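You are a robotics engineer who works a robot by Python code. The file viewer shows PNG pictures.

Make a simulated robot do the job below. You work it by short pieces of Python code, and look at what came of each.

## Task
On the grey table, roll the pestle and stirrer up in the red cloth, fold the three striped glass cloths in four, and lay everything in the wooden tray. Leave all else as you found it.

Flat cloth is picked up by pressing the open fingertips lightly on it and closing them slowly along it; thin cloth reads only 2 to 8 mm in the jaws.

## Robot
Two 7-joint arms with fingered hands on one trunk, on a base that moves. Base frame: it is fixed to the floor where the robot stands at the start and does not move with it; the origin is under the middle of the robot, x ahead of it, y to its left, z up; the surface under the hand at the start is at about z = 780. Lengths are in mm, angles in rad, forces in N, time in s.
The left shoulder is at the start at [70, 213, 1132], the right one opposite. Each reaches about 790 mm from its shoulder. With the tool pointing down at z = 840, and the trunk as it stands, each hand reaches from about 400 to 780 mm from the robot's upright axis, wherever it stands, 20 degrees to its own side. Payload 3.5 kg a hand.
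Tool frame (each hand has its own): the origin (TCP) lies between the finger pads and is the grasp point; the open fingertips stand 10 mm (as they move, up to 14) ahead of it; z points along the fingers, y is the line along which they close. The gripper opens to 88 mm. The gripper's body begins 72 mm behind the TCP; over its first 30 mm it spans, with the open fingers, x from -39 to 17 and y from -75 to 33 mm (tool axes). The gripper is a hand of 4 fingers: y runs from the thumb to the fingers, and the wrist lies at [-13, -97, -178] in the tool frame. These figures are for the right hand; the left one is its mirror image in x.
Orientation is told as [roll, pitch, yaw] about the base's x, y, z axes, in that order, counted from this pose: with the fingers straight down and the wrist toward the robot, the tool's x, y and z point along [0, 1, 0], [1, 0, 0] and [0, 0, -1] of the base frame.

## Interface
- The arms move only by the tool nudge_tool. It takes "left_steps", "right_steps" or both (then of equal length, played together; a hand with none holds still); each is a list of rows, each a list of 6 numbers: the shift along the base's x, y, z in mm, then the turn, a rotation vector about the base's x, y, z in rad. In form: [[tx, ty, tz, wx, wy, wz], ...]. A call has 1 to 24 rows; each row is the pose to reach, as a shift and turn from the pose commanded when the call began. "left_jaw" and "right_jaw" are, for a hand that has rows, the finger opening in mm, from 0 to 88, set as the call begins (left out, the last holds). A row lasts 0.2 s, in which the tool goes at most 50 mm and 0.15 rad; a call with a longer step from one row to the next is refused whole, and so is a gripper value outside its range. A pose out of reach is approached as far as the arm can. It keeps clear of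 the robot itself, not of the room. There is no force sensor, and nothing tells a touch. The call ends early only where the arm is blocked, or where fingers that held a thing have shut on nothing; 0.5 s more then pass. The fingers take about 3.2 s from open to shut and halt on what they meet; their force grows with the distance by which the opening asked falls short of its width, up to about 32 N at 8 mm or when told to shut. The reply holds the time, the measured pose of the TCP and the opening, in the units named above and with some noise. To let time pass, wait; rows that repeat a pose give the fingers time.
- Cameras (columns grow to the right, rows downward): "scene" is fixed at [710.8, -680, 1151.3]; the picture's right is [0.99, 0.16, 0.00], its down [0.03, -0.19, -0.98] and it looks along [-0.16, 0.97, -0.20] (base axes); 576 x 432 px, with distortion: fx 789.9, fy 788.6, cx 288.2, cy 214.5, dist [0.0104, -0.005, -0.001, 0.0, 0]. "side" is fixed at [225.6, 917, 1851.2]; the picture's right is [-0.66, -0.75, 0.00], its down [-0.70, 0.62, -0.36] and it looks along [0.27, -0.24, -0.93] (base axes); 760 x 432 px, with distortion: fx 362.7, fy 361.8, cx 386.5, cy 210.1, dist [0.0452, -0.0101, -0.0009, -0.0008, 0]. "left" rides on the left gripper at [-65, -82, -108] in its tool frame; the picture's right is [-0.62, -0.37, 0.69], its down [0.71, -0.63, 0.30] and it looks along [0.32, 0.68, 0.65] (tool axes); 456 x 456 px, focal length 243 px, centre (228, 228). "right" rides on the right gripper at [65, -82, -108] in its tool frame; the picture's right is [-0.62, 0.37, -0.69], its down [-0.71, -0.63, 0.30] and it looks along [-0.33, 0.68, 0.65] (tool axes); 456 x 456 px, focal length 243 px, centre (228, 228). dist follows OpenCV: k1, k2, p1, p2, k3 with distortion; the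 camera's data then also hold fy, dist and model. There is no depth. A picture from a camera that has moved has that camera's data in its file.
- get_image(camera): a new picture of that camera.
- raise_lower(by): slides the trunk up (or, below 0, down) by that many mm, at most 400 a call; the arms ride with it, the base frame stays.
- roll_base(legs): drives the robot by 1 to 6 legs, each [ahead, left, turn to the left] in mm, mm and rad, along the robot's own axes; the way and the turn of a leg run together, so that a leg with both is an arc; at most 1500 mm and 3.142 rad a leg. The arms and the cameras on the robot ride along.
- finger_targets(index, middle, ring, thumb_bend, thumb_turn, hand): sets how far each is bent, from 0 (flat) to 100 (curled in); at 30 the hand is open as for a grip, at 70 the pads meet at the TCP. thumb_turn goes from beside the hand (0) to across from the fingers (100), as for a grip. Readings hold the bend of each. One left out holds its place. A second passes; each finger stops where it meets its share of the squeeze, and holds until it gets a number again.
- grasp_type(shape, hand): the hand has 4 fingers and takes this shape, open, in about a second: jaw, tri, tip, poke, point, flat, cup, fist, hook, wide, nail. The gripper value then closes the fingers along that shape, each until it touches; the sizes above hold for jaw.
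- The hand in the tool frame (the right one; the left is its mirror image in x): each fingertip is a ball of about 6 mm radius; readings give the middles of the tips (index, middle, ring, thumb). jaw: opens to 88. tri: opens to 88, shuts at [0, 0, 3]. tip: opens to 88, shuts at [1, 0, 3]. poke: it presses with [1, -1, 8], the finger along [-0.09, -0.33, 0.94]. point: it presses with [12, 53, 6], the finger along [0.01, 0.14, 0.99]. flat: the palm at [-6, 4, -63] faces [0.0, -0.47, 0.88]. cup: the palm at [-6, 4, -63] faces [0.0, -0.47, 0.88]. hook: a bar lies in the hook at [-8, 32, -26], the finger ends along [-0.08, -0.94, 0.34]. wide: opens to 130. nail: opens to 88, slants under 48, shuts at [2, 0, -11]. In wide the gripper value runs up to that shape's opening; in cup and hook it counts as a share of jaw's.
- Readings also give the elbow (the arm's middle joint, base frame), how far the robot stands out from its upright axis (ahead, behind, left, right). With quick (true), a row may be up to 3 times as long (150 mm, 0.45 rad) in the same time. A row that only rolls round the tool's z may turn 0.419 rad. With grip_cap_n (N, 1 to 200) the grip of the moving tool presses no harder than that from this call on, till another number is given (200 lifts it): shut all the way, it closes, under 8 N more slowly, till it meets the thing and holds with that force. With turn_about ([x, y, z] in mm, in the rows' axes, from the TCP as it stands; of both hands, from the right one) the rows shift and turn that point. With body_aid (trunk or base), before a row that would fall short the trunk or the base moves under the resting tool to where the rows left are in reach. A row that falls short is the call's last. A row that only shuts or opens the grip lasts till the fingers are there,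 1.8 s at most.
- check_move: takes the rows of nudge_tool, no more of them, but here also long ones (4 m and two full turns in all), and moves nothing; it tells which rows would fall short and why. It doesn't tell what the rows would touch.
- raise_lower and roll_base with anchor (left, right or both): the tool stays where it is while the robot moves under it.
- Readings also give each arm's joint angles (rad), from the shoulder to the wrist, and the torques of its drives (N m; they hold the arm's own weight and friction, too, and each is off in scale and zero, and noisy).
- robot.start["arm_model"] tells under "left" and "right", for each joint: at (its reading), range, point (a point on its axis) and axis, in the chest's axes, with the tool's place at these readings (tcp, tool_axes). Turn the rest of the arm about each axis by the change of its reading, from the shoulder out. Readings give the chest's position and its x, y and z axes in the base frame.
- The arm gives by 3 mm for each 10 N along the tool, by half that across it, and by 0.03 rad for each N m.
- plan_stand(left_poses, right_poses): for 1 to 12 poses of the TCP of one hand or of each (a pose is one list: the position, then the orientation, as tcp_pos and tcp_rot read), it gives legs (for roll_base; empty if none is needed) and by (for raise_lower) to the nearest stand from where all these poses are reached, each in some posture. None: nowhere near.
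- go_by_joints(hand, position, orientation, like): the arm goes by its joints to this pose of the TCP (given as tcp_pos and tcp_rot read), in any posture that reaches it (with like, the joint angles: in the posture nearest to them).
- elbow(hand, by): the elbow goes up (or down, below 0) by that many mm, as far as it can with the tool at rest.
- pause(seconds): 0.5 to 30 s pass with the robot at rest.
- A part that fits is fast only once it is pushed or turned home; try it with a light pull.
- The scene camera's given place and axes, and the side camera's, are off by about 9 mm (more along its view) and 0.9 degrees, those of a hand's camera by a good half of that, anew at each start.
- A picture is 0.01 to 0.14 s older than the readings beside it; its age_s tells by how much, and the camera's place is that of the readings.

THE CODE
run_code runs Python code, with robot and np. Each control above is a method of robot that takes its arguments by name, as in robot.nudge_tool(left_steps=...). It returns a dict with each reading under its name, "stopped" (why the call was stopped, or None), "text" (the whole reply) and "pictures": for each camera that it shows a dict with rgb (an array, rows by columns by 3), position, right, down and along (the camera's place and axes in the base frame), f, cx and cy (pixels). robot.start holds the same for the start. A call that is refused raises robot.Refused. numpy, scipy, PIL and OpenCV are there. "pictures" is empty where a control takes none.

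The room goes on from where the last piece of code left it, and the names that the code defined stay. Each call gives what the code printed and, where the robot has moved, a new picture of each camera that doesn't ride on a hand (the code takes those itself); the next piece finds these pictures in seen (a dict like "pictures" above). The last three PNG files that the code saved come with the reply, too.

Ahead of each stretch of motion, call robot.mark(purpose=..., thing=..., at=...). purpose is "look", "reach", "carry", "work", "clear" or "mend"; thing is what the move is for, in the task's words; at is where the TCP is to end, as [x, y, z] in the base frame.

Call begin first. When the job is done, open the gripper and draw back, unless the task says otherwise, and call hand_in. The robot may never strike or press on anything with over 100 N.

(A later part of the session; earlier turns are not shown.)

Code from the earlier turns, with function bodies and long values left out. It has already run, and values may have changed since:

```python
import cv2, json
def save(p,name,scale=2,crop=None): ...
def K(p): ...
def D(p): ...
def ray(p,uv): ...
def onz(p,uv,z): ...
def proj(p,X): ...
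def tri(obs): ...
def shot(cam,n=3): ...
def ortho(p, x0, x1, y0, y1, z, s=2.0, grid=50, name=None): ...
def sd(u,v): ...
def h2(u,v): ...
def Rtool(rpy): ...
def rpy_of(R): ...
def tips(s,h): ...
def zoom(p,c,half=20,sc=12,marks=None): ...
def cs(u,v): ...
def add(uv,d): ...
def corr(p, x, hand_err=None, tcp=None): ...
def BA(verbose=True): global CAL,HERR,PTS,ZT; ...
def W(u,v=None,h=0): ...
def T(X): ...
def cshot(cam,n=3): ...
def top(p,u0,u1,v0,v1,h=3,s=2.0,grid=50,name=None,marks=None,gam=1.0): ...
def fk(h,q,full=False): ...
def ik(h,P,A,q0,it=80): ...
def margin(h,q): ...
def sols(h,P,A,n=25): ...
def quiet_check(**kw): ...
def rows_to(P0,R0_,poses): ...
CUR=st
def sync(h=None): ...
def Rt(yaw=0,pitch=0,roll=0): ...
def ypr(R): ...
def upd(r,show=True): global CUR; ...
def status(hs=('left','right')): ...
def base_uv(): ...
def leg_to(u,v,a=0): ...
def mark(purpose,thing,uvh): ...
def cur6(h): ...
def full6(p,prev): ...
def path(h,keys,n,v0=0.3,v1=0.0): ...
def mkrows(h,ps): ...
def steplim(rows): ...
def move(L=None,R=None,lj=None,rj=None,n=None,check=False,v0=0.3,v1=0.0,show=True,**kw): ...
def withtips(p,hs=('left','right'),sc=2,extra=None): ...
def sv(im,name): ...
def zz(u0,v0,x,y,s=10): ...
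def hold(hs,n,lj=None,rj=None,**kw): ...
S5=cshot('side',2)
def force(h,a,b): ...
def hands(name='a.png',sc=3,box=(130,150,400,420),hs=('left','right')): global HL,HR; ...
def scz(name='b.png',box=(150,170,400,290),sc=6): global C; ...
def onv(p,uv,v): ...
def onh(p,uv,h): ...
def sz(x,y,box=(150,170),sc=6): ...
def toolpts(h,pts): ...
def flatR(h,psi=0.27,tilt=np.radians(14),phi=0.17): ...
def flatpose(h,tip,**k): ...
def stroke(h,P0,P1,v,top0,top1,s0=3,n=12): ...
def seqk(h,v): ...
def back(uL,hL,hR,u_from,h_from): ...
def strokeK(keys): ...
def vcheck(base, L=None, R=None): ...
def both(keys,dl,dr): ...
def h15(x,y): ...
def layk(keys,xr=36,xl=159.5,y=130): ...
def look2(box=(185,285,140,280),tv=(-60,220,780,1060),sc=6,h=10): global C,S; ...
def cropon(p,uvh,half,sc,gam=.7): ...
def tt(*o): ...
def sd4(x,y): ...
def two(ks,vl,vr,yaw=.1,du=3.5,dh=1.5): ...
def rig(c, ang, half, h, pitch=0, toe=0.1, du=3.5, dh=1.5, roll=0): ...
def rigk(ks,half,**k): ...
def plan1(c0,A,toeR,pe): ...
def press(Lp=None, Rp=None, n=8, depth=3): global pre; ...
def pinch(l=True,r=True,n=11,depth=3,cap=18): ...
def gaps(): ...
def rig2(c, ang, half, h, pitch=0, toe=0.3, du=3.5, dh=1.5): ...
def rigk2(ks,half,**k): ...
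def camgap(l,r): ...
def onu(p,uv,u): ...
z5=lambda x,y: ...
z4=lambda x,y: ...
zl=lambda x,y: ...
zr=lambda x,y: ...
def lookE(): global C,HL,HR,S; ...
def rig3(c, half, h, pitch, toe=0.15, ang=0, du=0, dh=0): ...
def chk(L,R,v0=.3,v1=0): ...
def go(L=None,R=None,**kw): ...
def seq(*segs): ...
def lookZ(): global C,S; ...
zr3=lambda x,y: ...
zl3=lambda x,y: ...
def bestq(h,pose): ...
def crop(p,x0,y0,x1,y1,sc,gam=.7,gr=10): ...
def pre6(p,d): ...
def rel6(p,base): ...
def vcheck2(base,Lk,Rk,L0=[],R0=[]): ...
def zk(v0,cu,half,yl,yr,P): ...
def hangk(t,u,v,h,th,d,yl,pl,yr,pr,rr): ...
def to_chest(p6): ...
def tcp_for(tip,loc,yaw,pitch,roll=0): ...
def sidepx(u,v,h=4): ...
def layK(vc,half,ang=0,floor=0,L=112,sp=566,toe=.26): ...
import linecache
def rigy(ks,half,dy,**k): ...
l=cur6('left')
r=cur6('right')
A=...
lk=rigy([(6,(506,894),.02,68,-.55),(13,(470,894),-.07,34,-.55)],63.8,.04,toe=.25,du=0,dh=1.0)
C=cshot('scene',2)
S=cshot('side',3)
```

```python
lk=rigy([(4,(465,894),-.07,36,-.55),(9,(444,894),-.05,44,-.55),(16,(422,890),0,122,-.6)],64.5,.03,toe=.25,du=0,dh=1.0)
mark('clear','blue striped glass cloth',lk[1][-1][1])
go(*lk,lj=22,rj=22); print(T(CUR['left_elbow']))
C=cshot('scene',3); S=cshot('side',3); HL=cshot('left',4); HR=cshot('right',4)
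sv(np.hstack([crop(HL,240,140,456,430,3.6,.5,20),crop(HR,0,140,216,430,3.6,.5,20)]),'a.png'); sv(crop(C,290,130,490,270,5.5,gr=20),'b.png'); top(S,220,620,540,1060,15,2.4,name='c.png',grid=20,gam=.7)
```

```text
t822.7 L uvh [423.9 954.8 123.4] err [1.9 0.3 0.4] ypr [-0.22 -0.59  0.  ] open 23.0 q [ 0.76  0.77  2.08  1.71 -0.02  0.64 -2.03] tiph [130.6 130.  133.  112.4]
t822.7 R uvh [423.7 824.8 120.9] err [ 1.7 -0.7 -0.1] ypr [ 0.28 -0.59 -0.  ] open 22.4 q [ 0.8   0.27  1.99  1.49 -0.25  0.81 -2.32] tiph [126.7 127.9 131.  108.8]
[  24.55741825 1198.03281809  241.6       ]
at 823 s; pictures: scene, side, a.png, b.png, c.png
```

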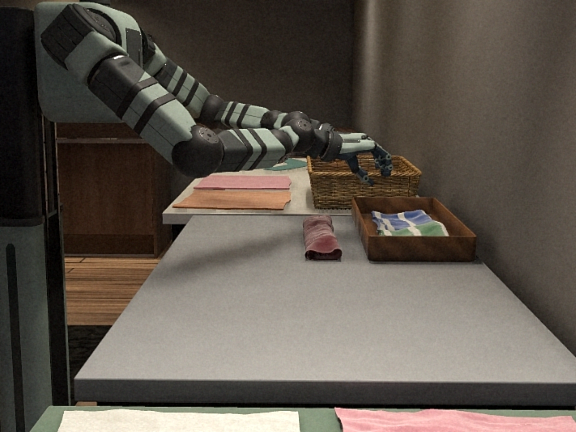

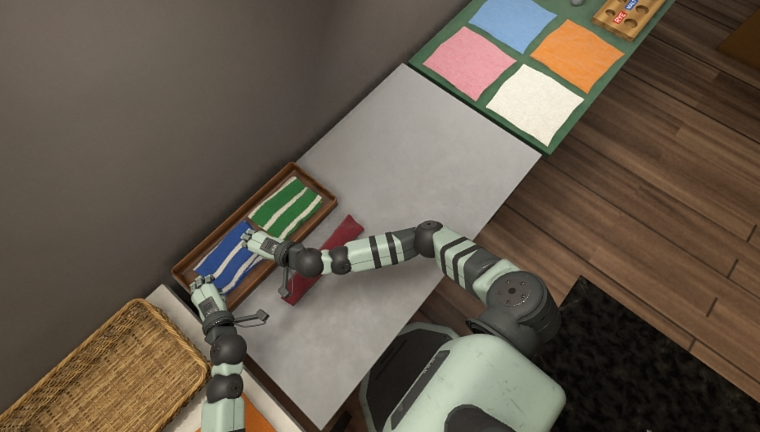

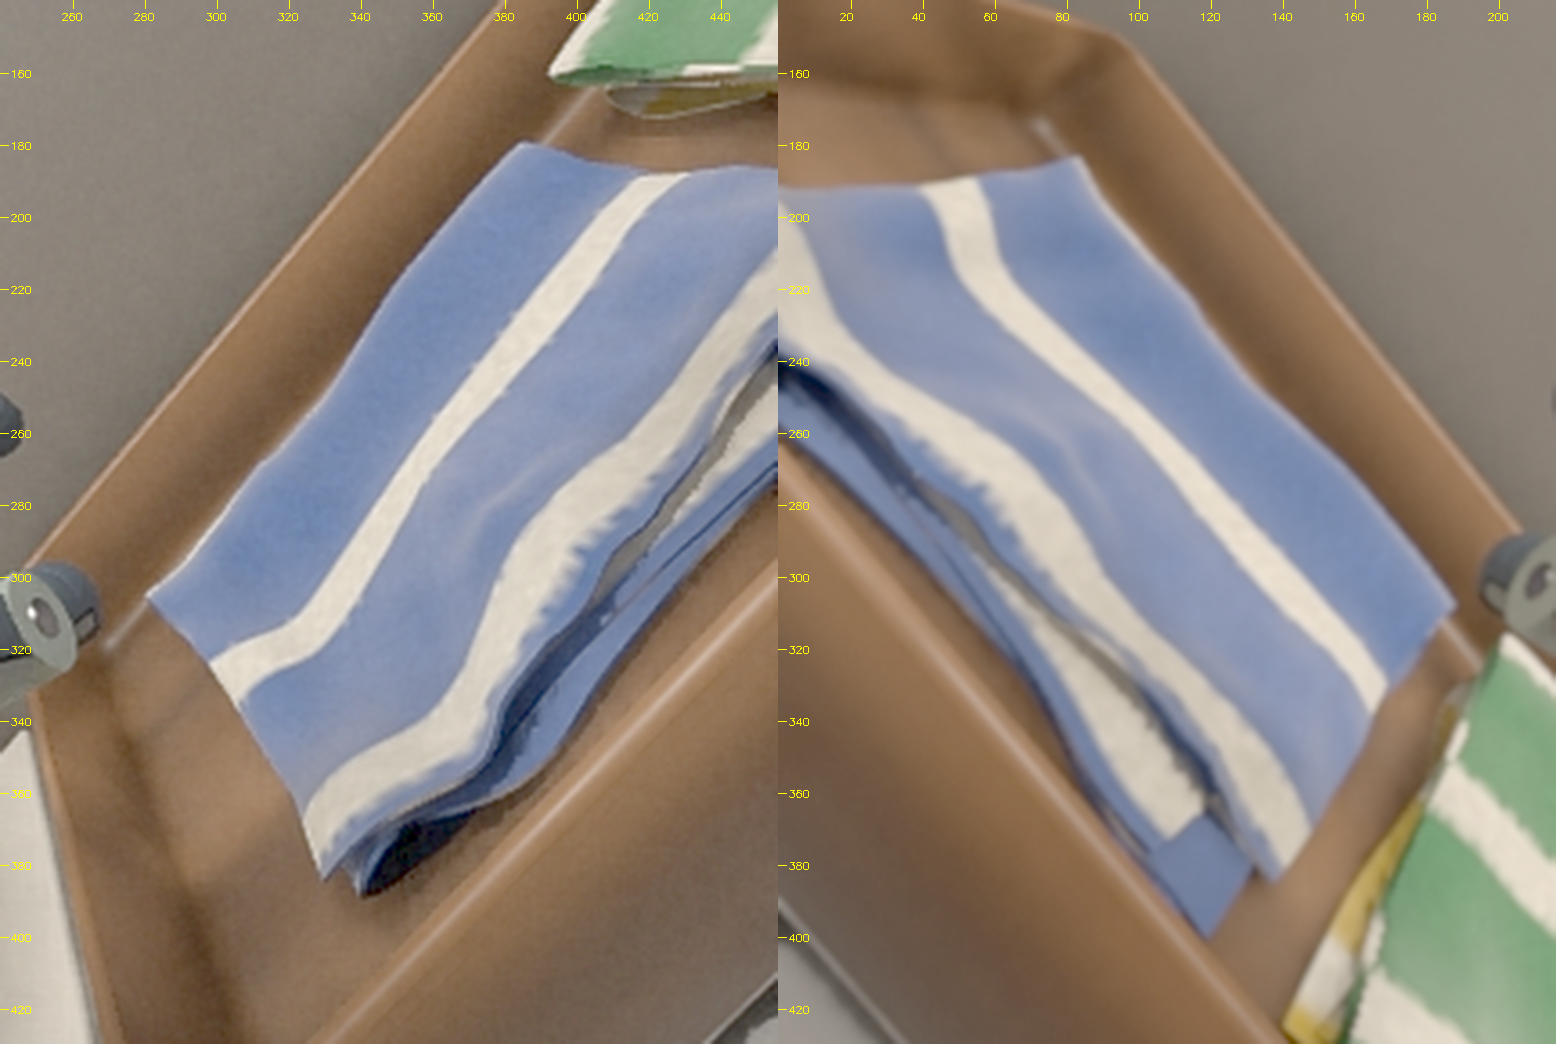

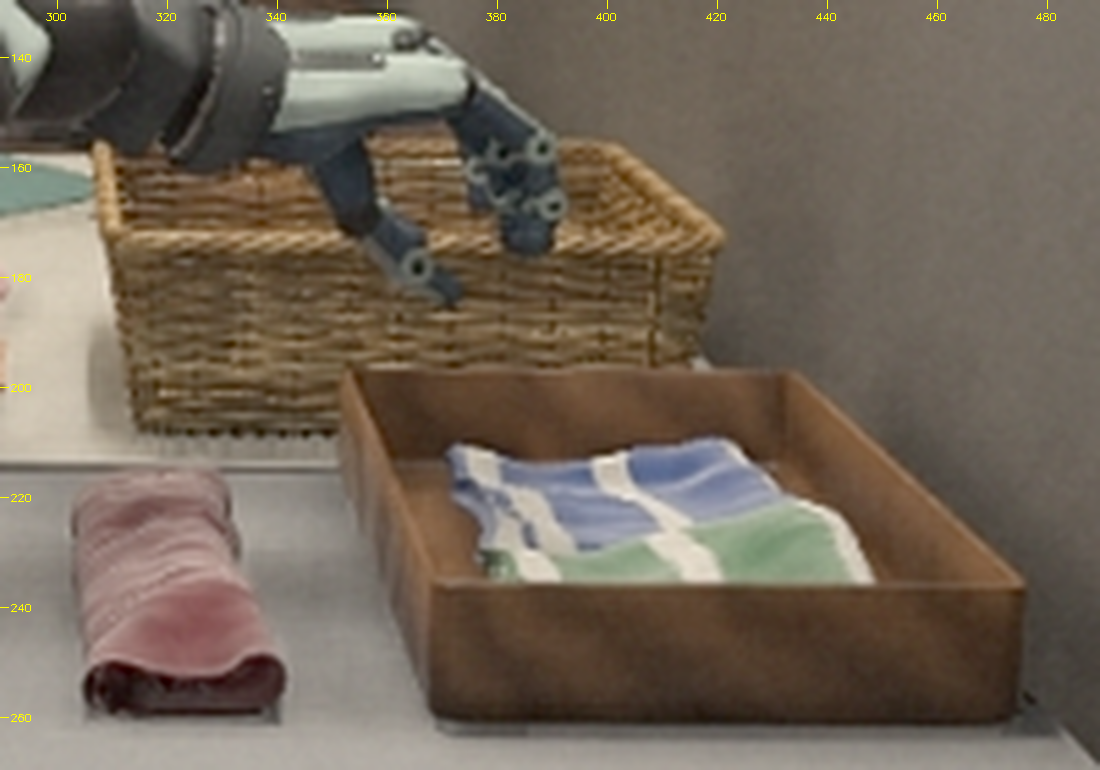

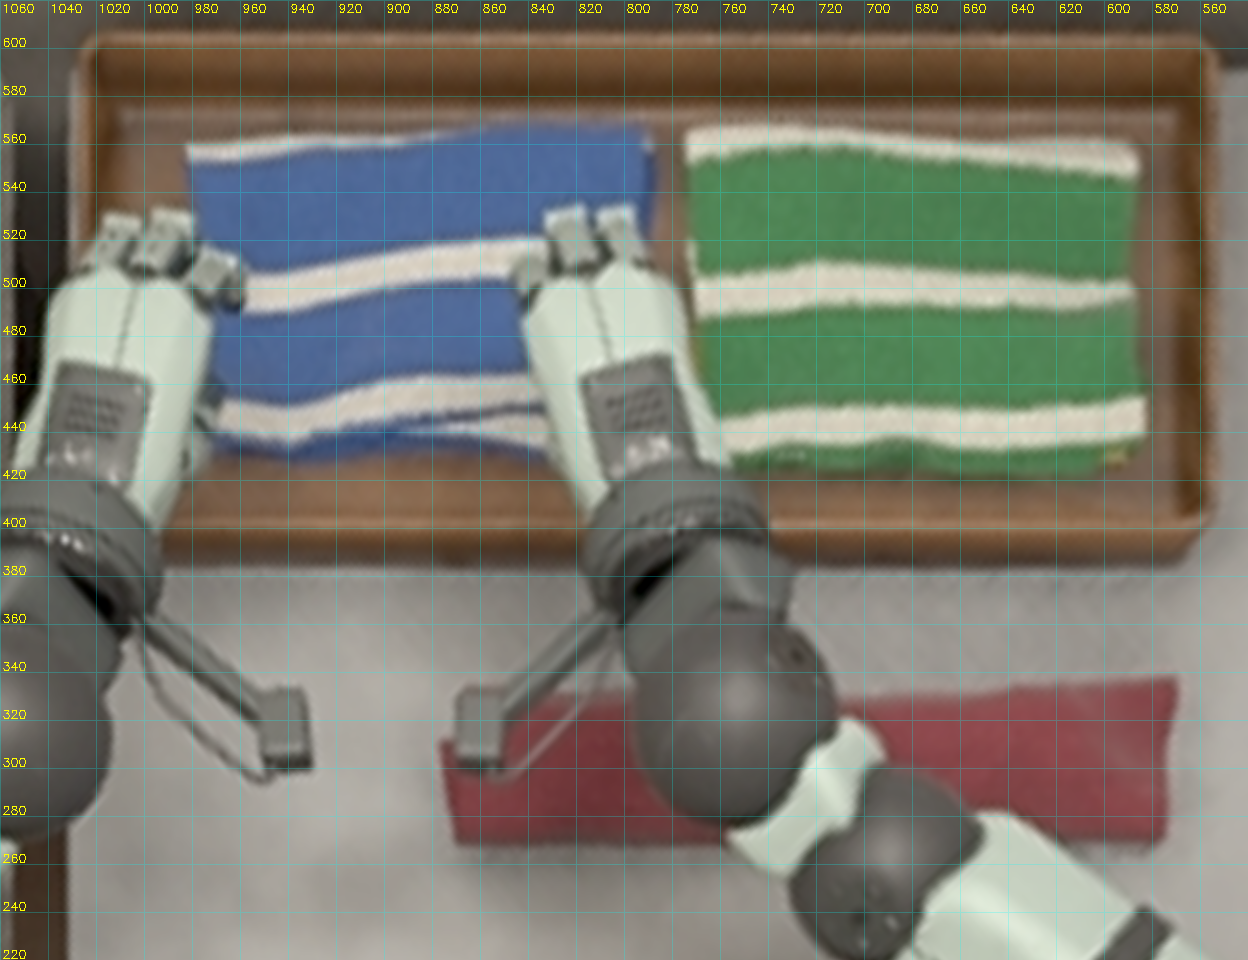

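```python
HL=cshot('left',12); HR=cshot('right',8)
sv(crop(HL,315,310,415,400,12,.35,10),'a.png'); sv(crop(HR,0,220,150,410,6,.45,10),'b.png')
print([onh(HL,px,h) for px,h in [((340,388),8),((370,366),6),((388,356),7),((330,384),18)]],[onh(HR,px,h) for px,h in [((120,400),7),((109,373),9),((138,385),12)]])
```

```text
[array([436.7, 977.9,   8. ]), array([433.5, 950.5,   6. ]), array([428.3, 936.2,   7. ]), array([435.3, 979.2,  18. ])] [array([425.1, 797.4,   7. ]), array([430.3, 816. ,   9. ]), array([439.1, 793.5,  12. ])]
at 823 s; pictures: a.png, b.png
```

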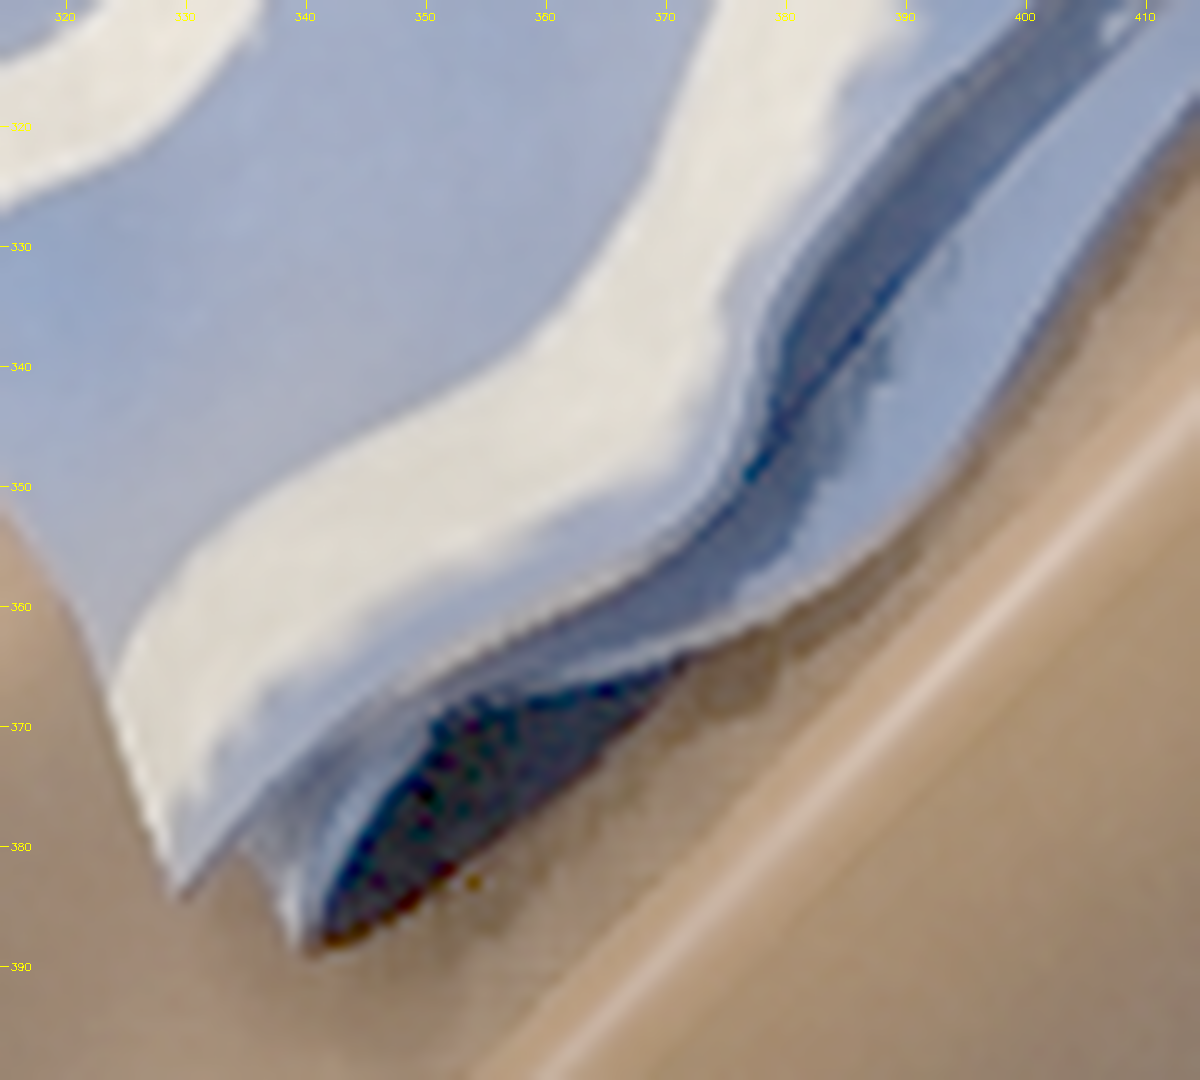

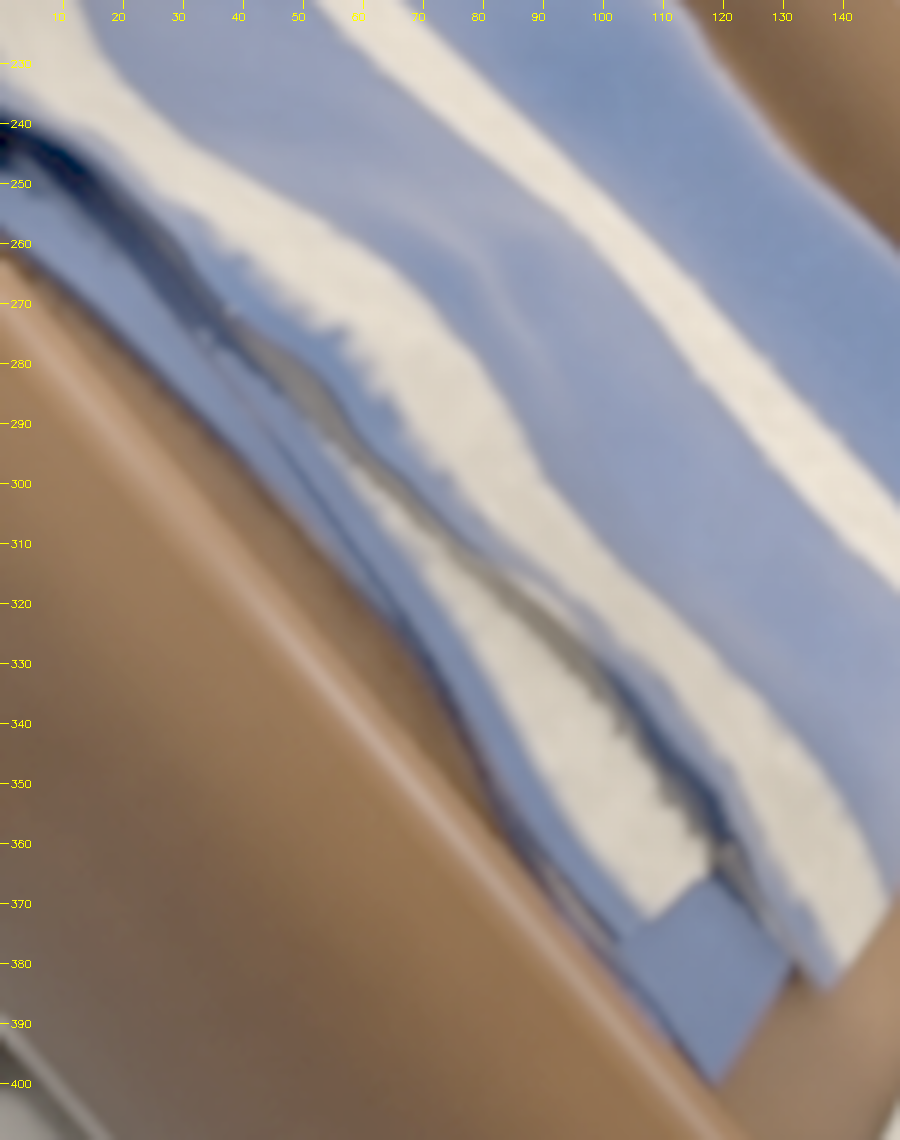

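```python
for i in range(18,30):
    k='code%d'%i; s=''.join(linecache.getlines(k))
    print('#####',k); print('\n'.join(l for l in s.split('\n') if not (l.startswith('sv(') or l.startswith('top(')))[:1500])
C=cshot('scene',10); sv(crop(C,292,205,352,270,16,.55,5),'b.png')
for px in [(306,252),(341,252),(323,259),(323,252),(312,250)]: print(px,onv(C,px,572))
for px in [(320,236),(305,238),(333,238),(318,216)]: print(px,onv(C,px,640),onv(C,px,700))
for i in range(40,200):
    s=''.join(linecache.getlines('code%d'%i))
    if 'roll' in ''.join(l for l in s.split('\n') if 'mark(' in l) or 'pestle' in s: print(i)
```

```text
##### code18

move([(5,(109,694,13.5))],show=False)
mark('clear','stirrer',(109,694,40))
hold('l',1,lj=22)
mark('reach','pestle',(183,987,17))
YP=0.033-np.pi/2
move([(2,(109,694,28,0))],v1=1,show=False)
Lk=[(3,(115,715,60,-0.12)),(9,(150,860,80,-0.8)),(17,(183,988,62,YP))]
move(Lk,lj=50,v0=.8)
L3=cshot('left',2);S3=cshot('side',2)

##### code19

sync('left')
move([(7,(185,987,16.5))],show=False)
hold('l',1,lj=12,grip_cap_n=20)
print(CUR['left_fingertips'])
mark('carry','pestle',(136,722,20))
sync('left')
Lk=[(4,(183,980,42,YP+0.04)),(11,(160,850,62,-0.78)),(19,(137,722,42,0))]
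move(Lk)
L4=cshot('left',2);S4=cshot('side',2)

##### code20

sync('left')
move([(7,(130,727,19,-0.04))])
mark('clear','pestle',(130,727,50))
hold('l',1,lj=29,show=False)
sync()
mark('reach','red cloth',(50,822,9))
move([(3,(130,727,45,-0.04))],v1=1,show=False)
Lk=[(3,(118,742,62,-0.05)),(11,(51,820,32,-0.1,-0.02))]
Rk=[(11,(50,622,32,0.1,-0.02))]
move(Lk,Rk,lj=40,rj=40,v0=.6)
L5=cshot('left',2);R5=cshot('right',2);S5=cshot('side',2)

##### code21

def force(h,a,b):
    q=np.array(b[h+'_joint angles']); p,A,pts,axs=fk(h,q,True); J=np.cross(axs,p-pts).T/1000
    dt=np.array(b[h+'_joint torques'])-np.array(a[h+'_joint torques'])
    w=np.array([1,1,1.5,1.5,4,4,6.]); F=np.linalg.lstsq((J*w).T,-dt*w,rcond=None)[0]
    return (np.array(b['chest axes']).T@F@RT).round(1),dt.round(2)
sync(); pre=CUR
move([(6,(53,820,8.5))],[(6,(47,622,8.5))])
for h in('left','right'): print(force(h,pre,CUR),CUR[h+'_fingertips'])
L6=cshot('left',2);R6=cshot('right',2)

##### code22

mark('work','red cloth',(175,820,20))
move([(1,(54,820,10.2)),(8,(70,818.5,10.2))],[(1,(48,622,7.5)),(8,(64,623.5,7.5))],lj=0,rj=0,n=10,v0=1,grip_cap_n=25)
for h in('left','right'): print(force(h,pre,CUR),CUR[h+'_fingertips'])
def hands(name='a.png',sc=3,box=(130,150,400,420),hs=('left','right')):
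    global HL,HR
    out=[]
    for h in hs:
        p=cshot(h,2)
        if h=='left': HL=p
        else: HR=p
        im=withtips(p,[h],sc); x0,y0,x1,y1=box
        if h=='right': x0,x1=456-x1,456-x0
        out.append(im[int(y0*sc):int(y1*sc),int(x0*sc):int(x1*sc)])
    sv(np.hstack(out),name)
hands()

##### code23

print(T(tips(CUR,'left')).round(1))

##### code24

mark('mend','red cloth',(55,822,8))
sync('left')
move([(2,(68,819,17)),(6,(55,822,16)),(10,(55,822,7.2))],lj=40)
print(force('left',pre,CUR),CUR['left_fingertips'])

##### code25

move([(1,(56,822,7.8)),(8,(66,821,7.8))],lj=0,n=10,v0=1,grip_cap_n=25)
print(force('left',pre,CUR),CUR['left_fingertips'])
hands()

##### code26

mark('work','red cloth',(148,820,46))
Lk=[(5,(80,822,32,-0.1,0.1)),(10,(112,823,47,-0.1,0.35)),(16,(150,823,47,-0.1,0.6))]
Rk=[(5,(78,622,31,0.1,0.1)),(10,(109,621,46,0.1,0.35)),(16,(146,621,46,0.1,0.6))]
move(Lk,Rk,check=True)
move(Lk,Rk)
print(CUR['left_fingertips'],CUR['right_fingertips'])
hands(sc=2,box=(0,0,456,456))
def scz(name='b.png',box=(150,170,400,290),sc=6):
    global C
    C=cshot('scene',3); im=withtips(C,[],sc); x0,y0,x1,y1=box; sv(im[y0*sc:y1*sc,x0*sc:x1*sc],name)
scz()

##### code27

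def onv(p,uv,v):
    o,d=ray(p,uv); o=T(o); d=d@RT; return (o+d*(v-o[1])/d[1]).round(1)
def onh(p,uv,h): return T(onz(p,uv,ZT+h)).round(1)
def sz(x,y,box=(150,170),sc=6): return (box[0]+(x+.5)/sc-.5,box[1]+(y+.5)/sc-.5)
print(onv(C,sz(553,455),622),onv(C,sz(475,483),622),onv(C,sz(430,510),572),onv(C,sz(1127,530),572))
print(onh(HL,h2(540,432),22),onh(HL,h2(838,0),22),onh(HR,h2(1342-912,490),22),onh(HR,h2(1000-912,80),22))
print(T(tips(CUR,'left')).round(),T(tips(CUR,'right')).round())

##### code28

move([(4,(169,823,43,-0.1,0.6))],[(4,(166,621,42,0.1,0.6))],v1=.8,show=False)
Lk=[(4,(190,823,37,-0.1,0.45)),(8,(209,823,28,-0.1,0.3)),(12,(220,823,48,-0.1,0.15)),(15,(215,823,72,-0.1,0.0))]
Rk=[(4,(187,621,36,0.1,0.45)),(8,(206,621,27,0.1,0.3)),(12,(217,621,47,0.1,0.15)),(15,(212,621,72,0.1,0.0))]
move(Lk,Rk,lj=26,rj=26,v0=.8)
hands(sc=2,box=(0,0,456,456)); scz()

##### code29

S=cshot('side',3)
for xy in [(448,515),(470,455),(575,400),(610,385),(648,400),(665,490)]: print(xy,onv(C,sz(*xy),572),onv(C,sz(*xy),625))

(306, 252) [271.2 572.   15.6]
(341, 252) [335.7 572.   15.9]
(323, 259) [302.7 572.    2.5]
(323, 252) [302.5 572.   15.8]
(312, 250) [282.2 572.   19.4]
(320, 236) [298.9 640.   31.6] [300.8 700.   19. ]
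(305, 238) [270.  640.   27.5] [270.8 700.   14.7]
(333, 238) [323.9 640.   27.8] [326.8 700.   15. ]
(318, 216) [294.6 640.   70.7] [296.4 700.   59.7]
at 823 s; pictures: b.png
```

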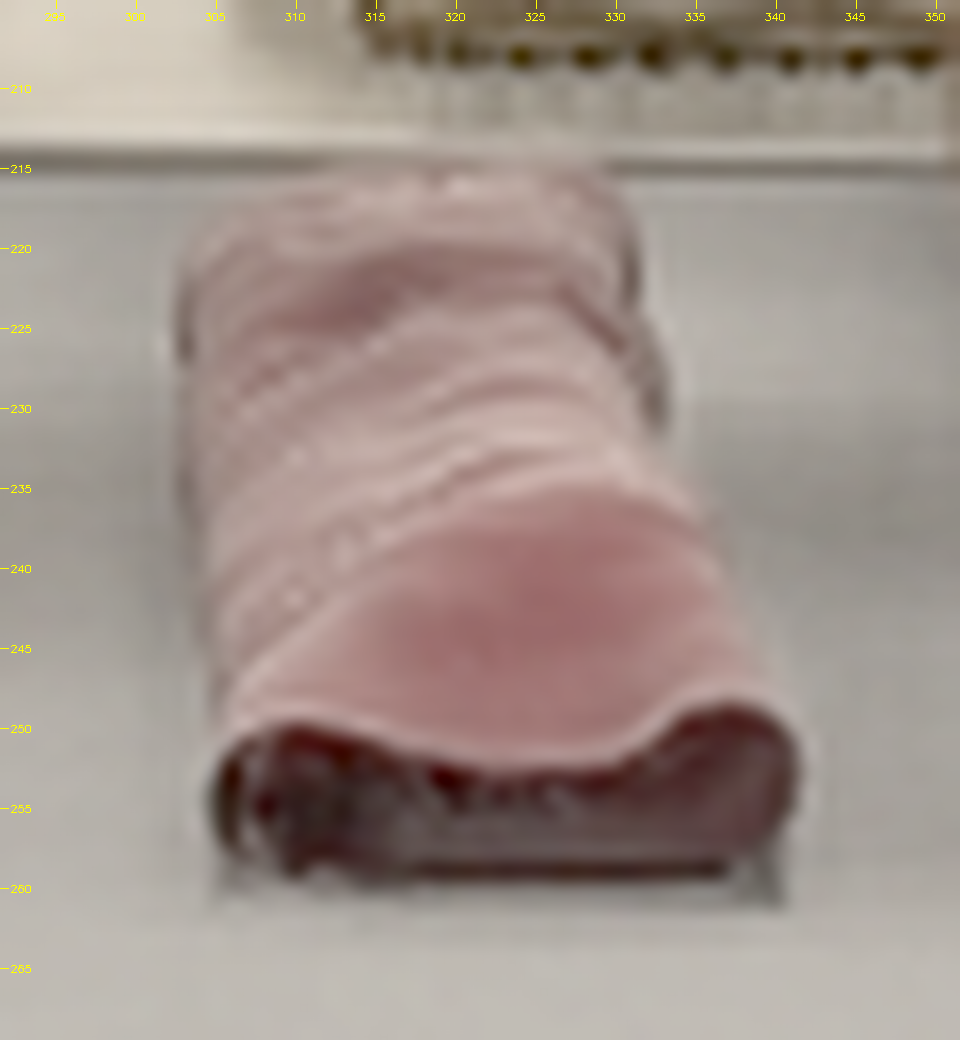

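```python
out=[]
for n in ['L3','L4','L5','R5','S5']:
    p=globals().get(n); print(n,type(p), p['rgb'].shape if isinstance(p,dict) else None)
try:
    top(S5,20,380,540,900,10,2.6,name='b.png',grid=20,gam=.7)
    sv(np.hstack([cv2.resize(globals()[n]['rgb'],None,fx=1.4,fy=1.4) for n in ['L3','L5','R5']]),'a.png')
except Exception as e: print(e)
```

```text
L3 <class 'dict'> (456, 456, 3)
L4 <class 'dict'> (456, 456, 3)
L5 <class 'dict'> (456, 456, 3)
R5 <class 'dict'> (456, 456, 3)
S5 <class 'dict'> (432, 760, 3)
at 823 s; pictures: b.png, a.png
```

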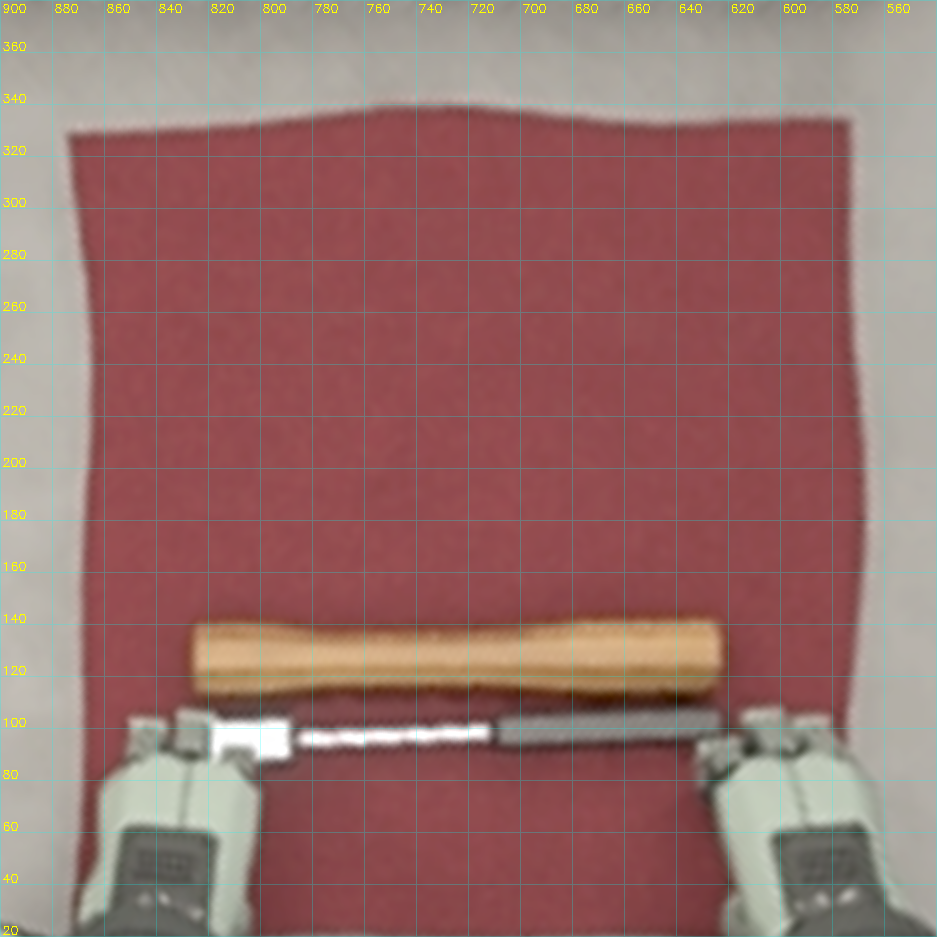

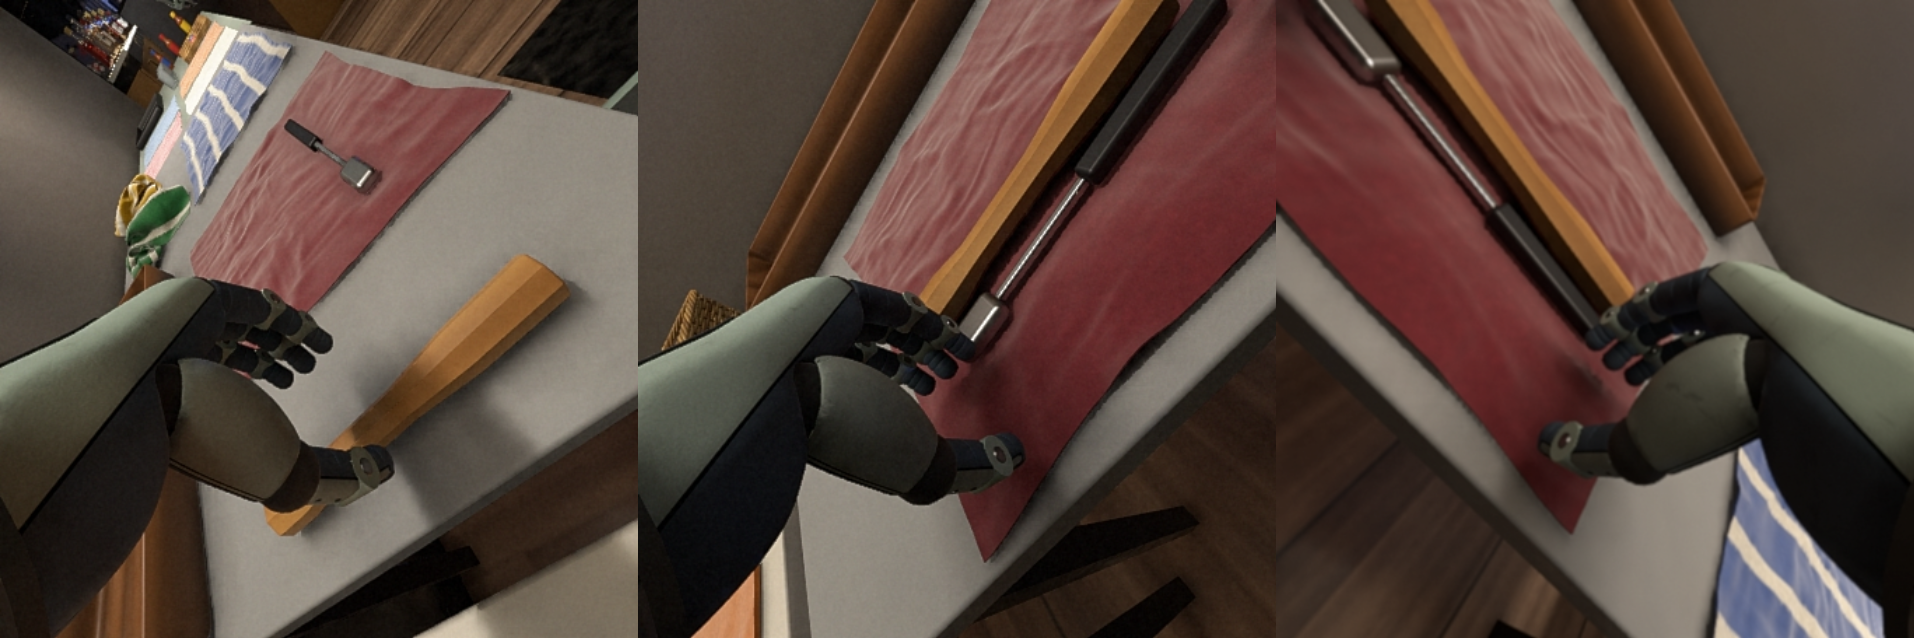

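```python
A=rigk([(9,(335,790),0,118,-.3),(17,(301,731),0,85,-.03),(22,(299,729),0,52,0)],74,toe=.2,du=0,dh=0)
B=rigk([(6,(299,729),0,13.5,0),(12,(305,730),0,135,0),(18,(495,790),0,135,-.05),(20,(495,790),0,80,-.05),(24,(442,790),0,28,0)],74,toe=.2,du=0,dh=0)
PL=np.array(path('left',A[0],22)); PR=np.array(path('right',A[1],22)); print([camgap(a,b) for a,b in zip(PL,PR)][::2]); print(PL[::3].round(2))
print(chk(*A)); print(seq(A,B))
```

```text
[66.7, 66.3, 65.7, 65.1, 64.4, 62.6, 59.5, 56.4, 54.4, 53.7, 53.2]
[[417.3  949.85 122.8   -0.22  -0.59   0.  ]
 [387.93 921.42 121.69  -0.21  -0.5    0.  ]
 [352.07 884.64 119.78  -0.2   -0.37   0.  ]
 [329.13 855.05 116.39  -0.2   -0.26   0.  ]
 [312.83 826.73 105.67  -0.2   -0.14   0.  ]
 [302.35 807.15  90.27  -0.2   -0.05   0.  ]
 [299.8  803.78  69.66  -0.2   -0.01   0.  ]
 [299.   803.    52.    -0.2    0.     0.  ]]
('every row is in reach', [(np.float64(17.5), np.float64(0.042)), (np.float64(19.5), np.float64(0.042))])
every row is in reach
at 823 s; pictures: scene, side
```

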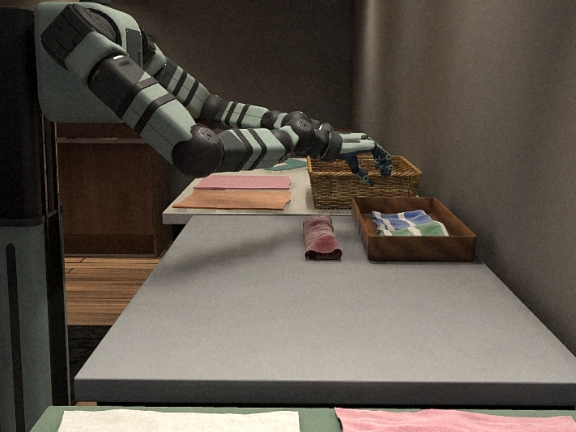

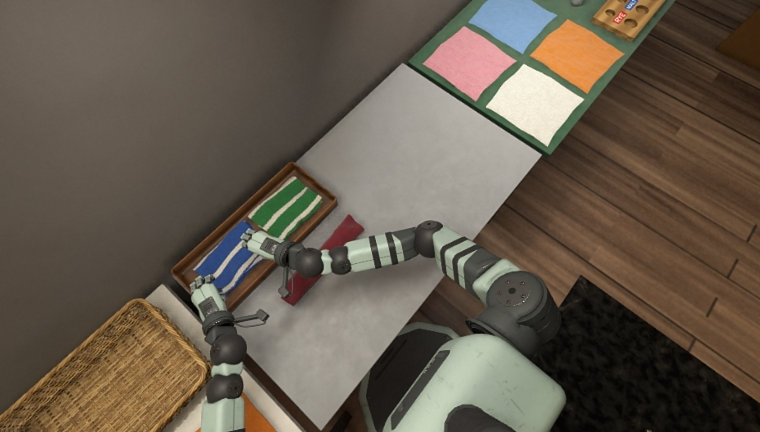

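```python
A=rigk([(7,(335,790),0,118,-.3),(13,(301,731),0,85,-.03),(17,(299,729),0,52,0)],74,toe=.2,du=0,dh=0)
mark('reach','red cloth',(299,655,14))
go(*A,lj=76,rj=76,v1=.2)
for h in('left','right'): print(T(tips(CUR,h)).round(1).tolist())
hands(sc=2,box=(0,0,456,456)); C=cshot('scene',3); sv(withtips(C,['right'],7)[170*7:280*7,260*7:400*7],'b.png')
```

```text
t827.3 L uvh [301.7 802.6  53.1] err [ 2.7 -0.4  1.1] ypr [-0.2  0.  -0. ] open 76.2 q [ 0.95  0.29  2.06  1.61  1.22  1.08 -1.02] tiph [49.4 50.3 51.6 51.4]
t827.3 R uvh [300.3 654.6  52.3] err [ 1.3 -0.4  0.3] ypr [0.2  0.   0.01] open 76.4 q [ 0.8   0.67  2.26  1.82  1.14  0.89 -1.24] tiph [50.  49.1 51.5 49.3]
[[343.5, 788.7, 49.4], [346.3, 802.4, 50.3], [349.6, 816.3, 51.6], [257.5, 811.7, 51.4]]
[[342.6, 669.2, 50.0], [345.0, 654.4, 49.1], [348.3, 639.4, 51.5], [256.3, 645.7, 49.3]]
at 827 s; pictures: scene, side, a.png, b.png
```

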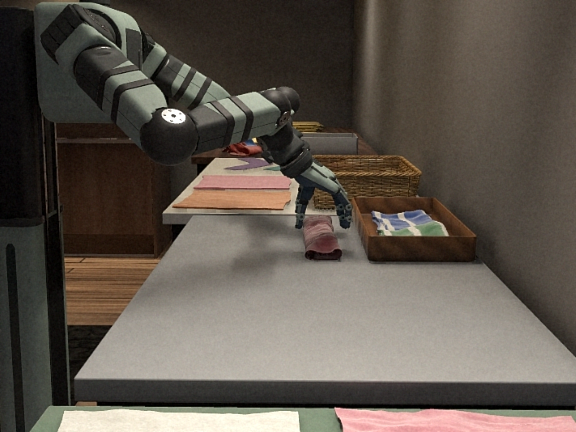

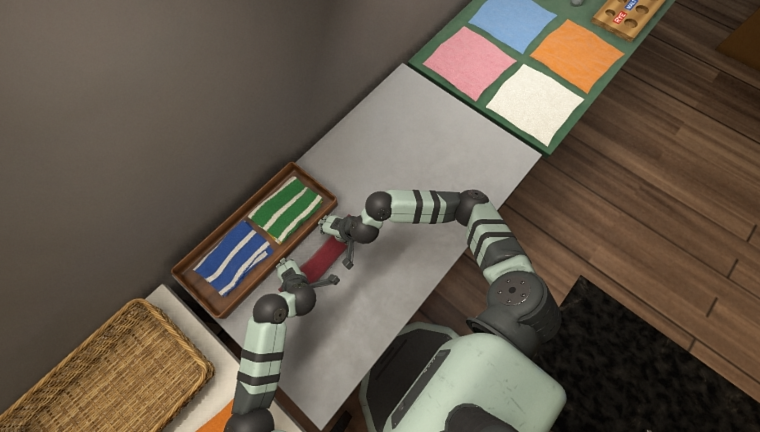

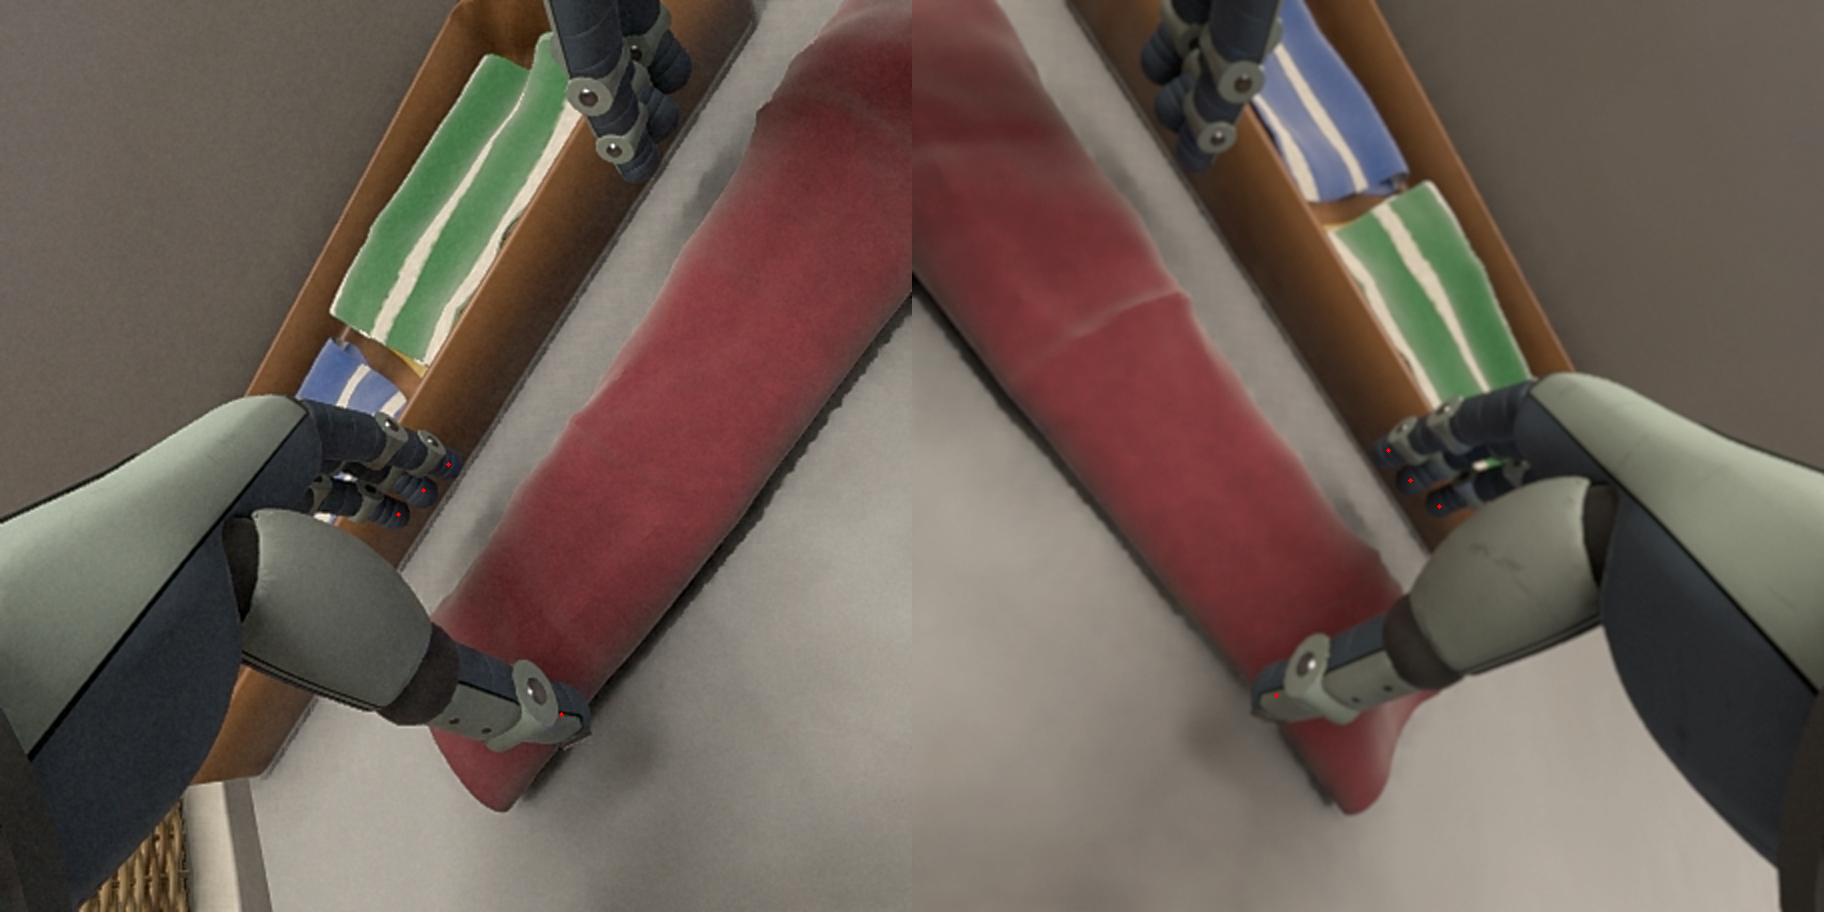

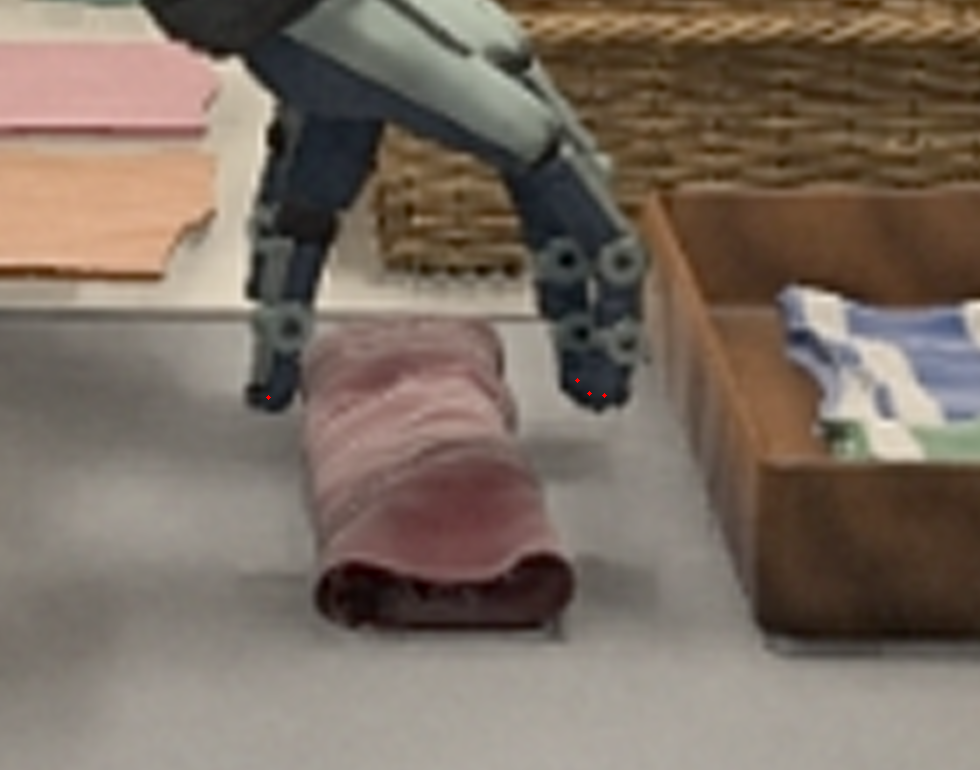

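```python
pre=CUR
go(*rigk([(6,(297.5,729),0,13.5,0)],74,toe=.2,du=0,dh=0),v0=.4,show=False)
for h in('left','right'): print(force(h,pre,CUR)[0],T(tips(CUR,h)).round(1).tolist())
go(*rigk([(1,(297.5,729),0,13.5,0),(9,(298.5,729),0,14,0)],74,toe=.2,du=0,dh=0),lj=18,rj=18,grip_cap_n=12); gaps()
for h in('left','right'): print(force(h,pre,CUR)[0],T(tips(CUR,h)).round(1).tolist())
hands(sc=2,box=(0,0,456,456)); C=cshot('scene',3); sv(withtips(C,['right'],8)[180*8:280*8,270*8:390*8],'b.png')
```

```text
[-0.6  0.6  0.3] [[341.1, 788.9, 10.4], [343.9, 802.6, 11.3], [347.2, 816.5, 12.6], [255.1, 811.9, 12.4]]
[-0.4 -0.3  0.2] [[340.9, 669.4, 11.6], [343.3, 654.6, 10.7], [346.6, 639.7, 13.1], [254.6, 645.9, 10.9]]
t832.5 L uvh [300.6 802.6  14.7] err [ 2.1 -0.4  0.7] ypr [-0.2  0.  -0. ] open 17.6 q [ 0.93  0.33  1.92  1.57  0.95  1.04 -1.16] tiph [10.3 12.  14.3 12.4]
t832.5 R uvh [300.2 654.7  14.7] err [ 1.7 -0.3  0.7] ypr [0.2  0.   0.01] open 12.3 q [ 0.78  0.71  2.11  1.76  0.87  0.87 -1.38] tiph [11.  10.9 14.3 11.4]
left [[-4.9, 15.4, 4.4], [8.9, 10.3, 2.7], [22.8, 15.6, 0.3], [-1.3, -20.7, 2.3]] gap [36.3 32.6]
right [[4.8, 10.1, 3.7], [-9.8, 7.0, 3.7], [-23.9, 2.7, 0.3], [0.9, -19.4, 3.3]] gap [29.8 28.5]
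[ 1.  -1.4 -0.7] [[314.7, 794.8, 10.3], [312.4, 809.3, 12.0], [320.3, 821.9, 14.3], [280.0, 805.3, 12.4]]
[0.5 1.  1.7] [[309.2, 661.4, 11.0], [309.0, 646.5, 10.9], [307.6, 631.8, 14.3], [281.0, 651.8, 11.4]]
at 833 s; pictures: scene, side, a.png, b.png
```

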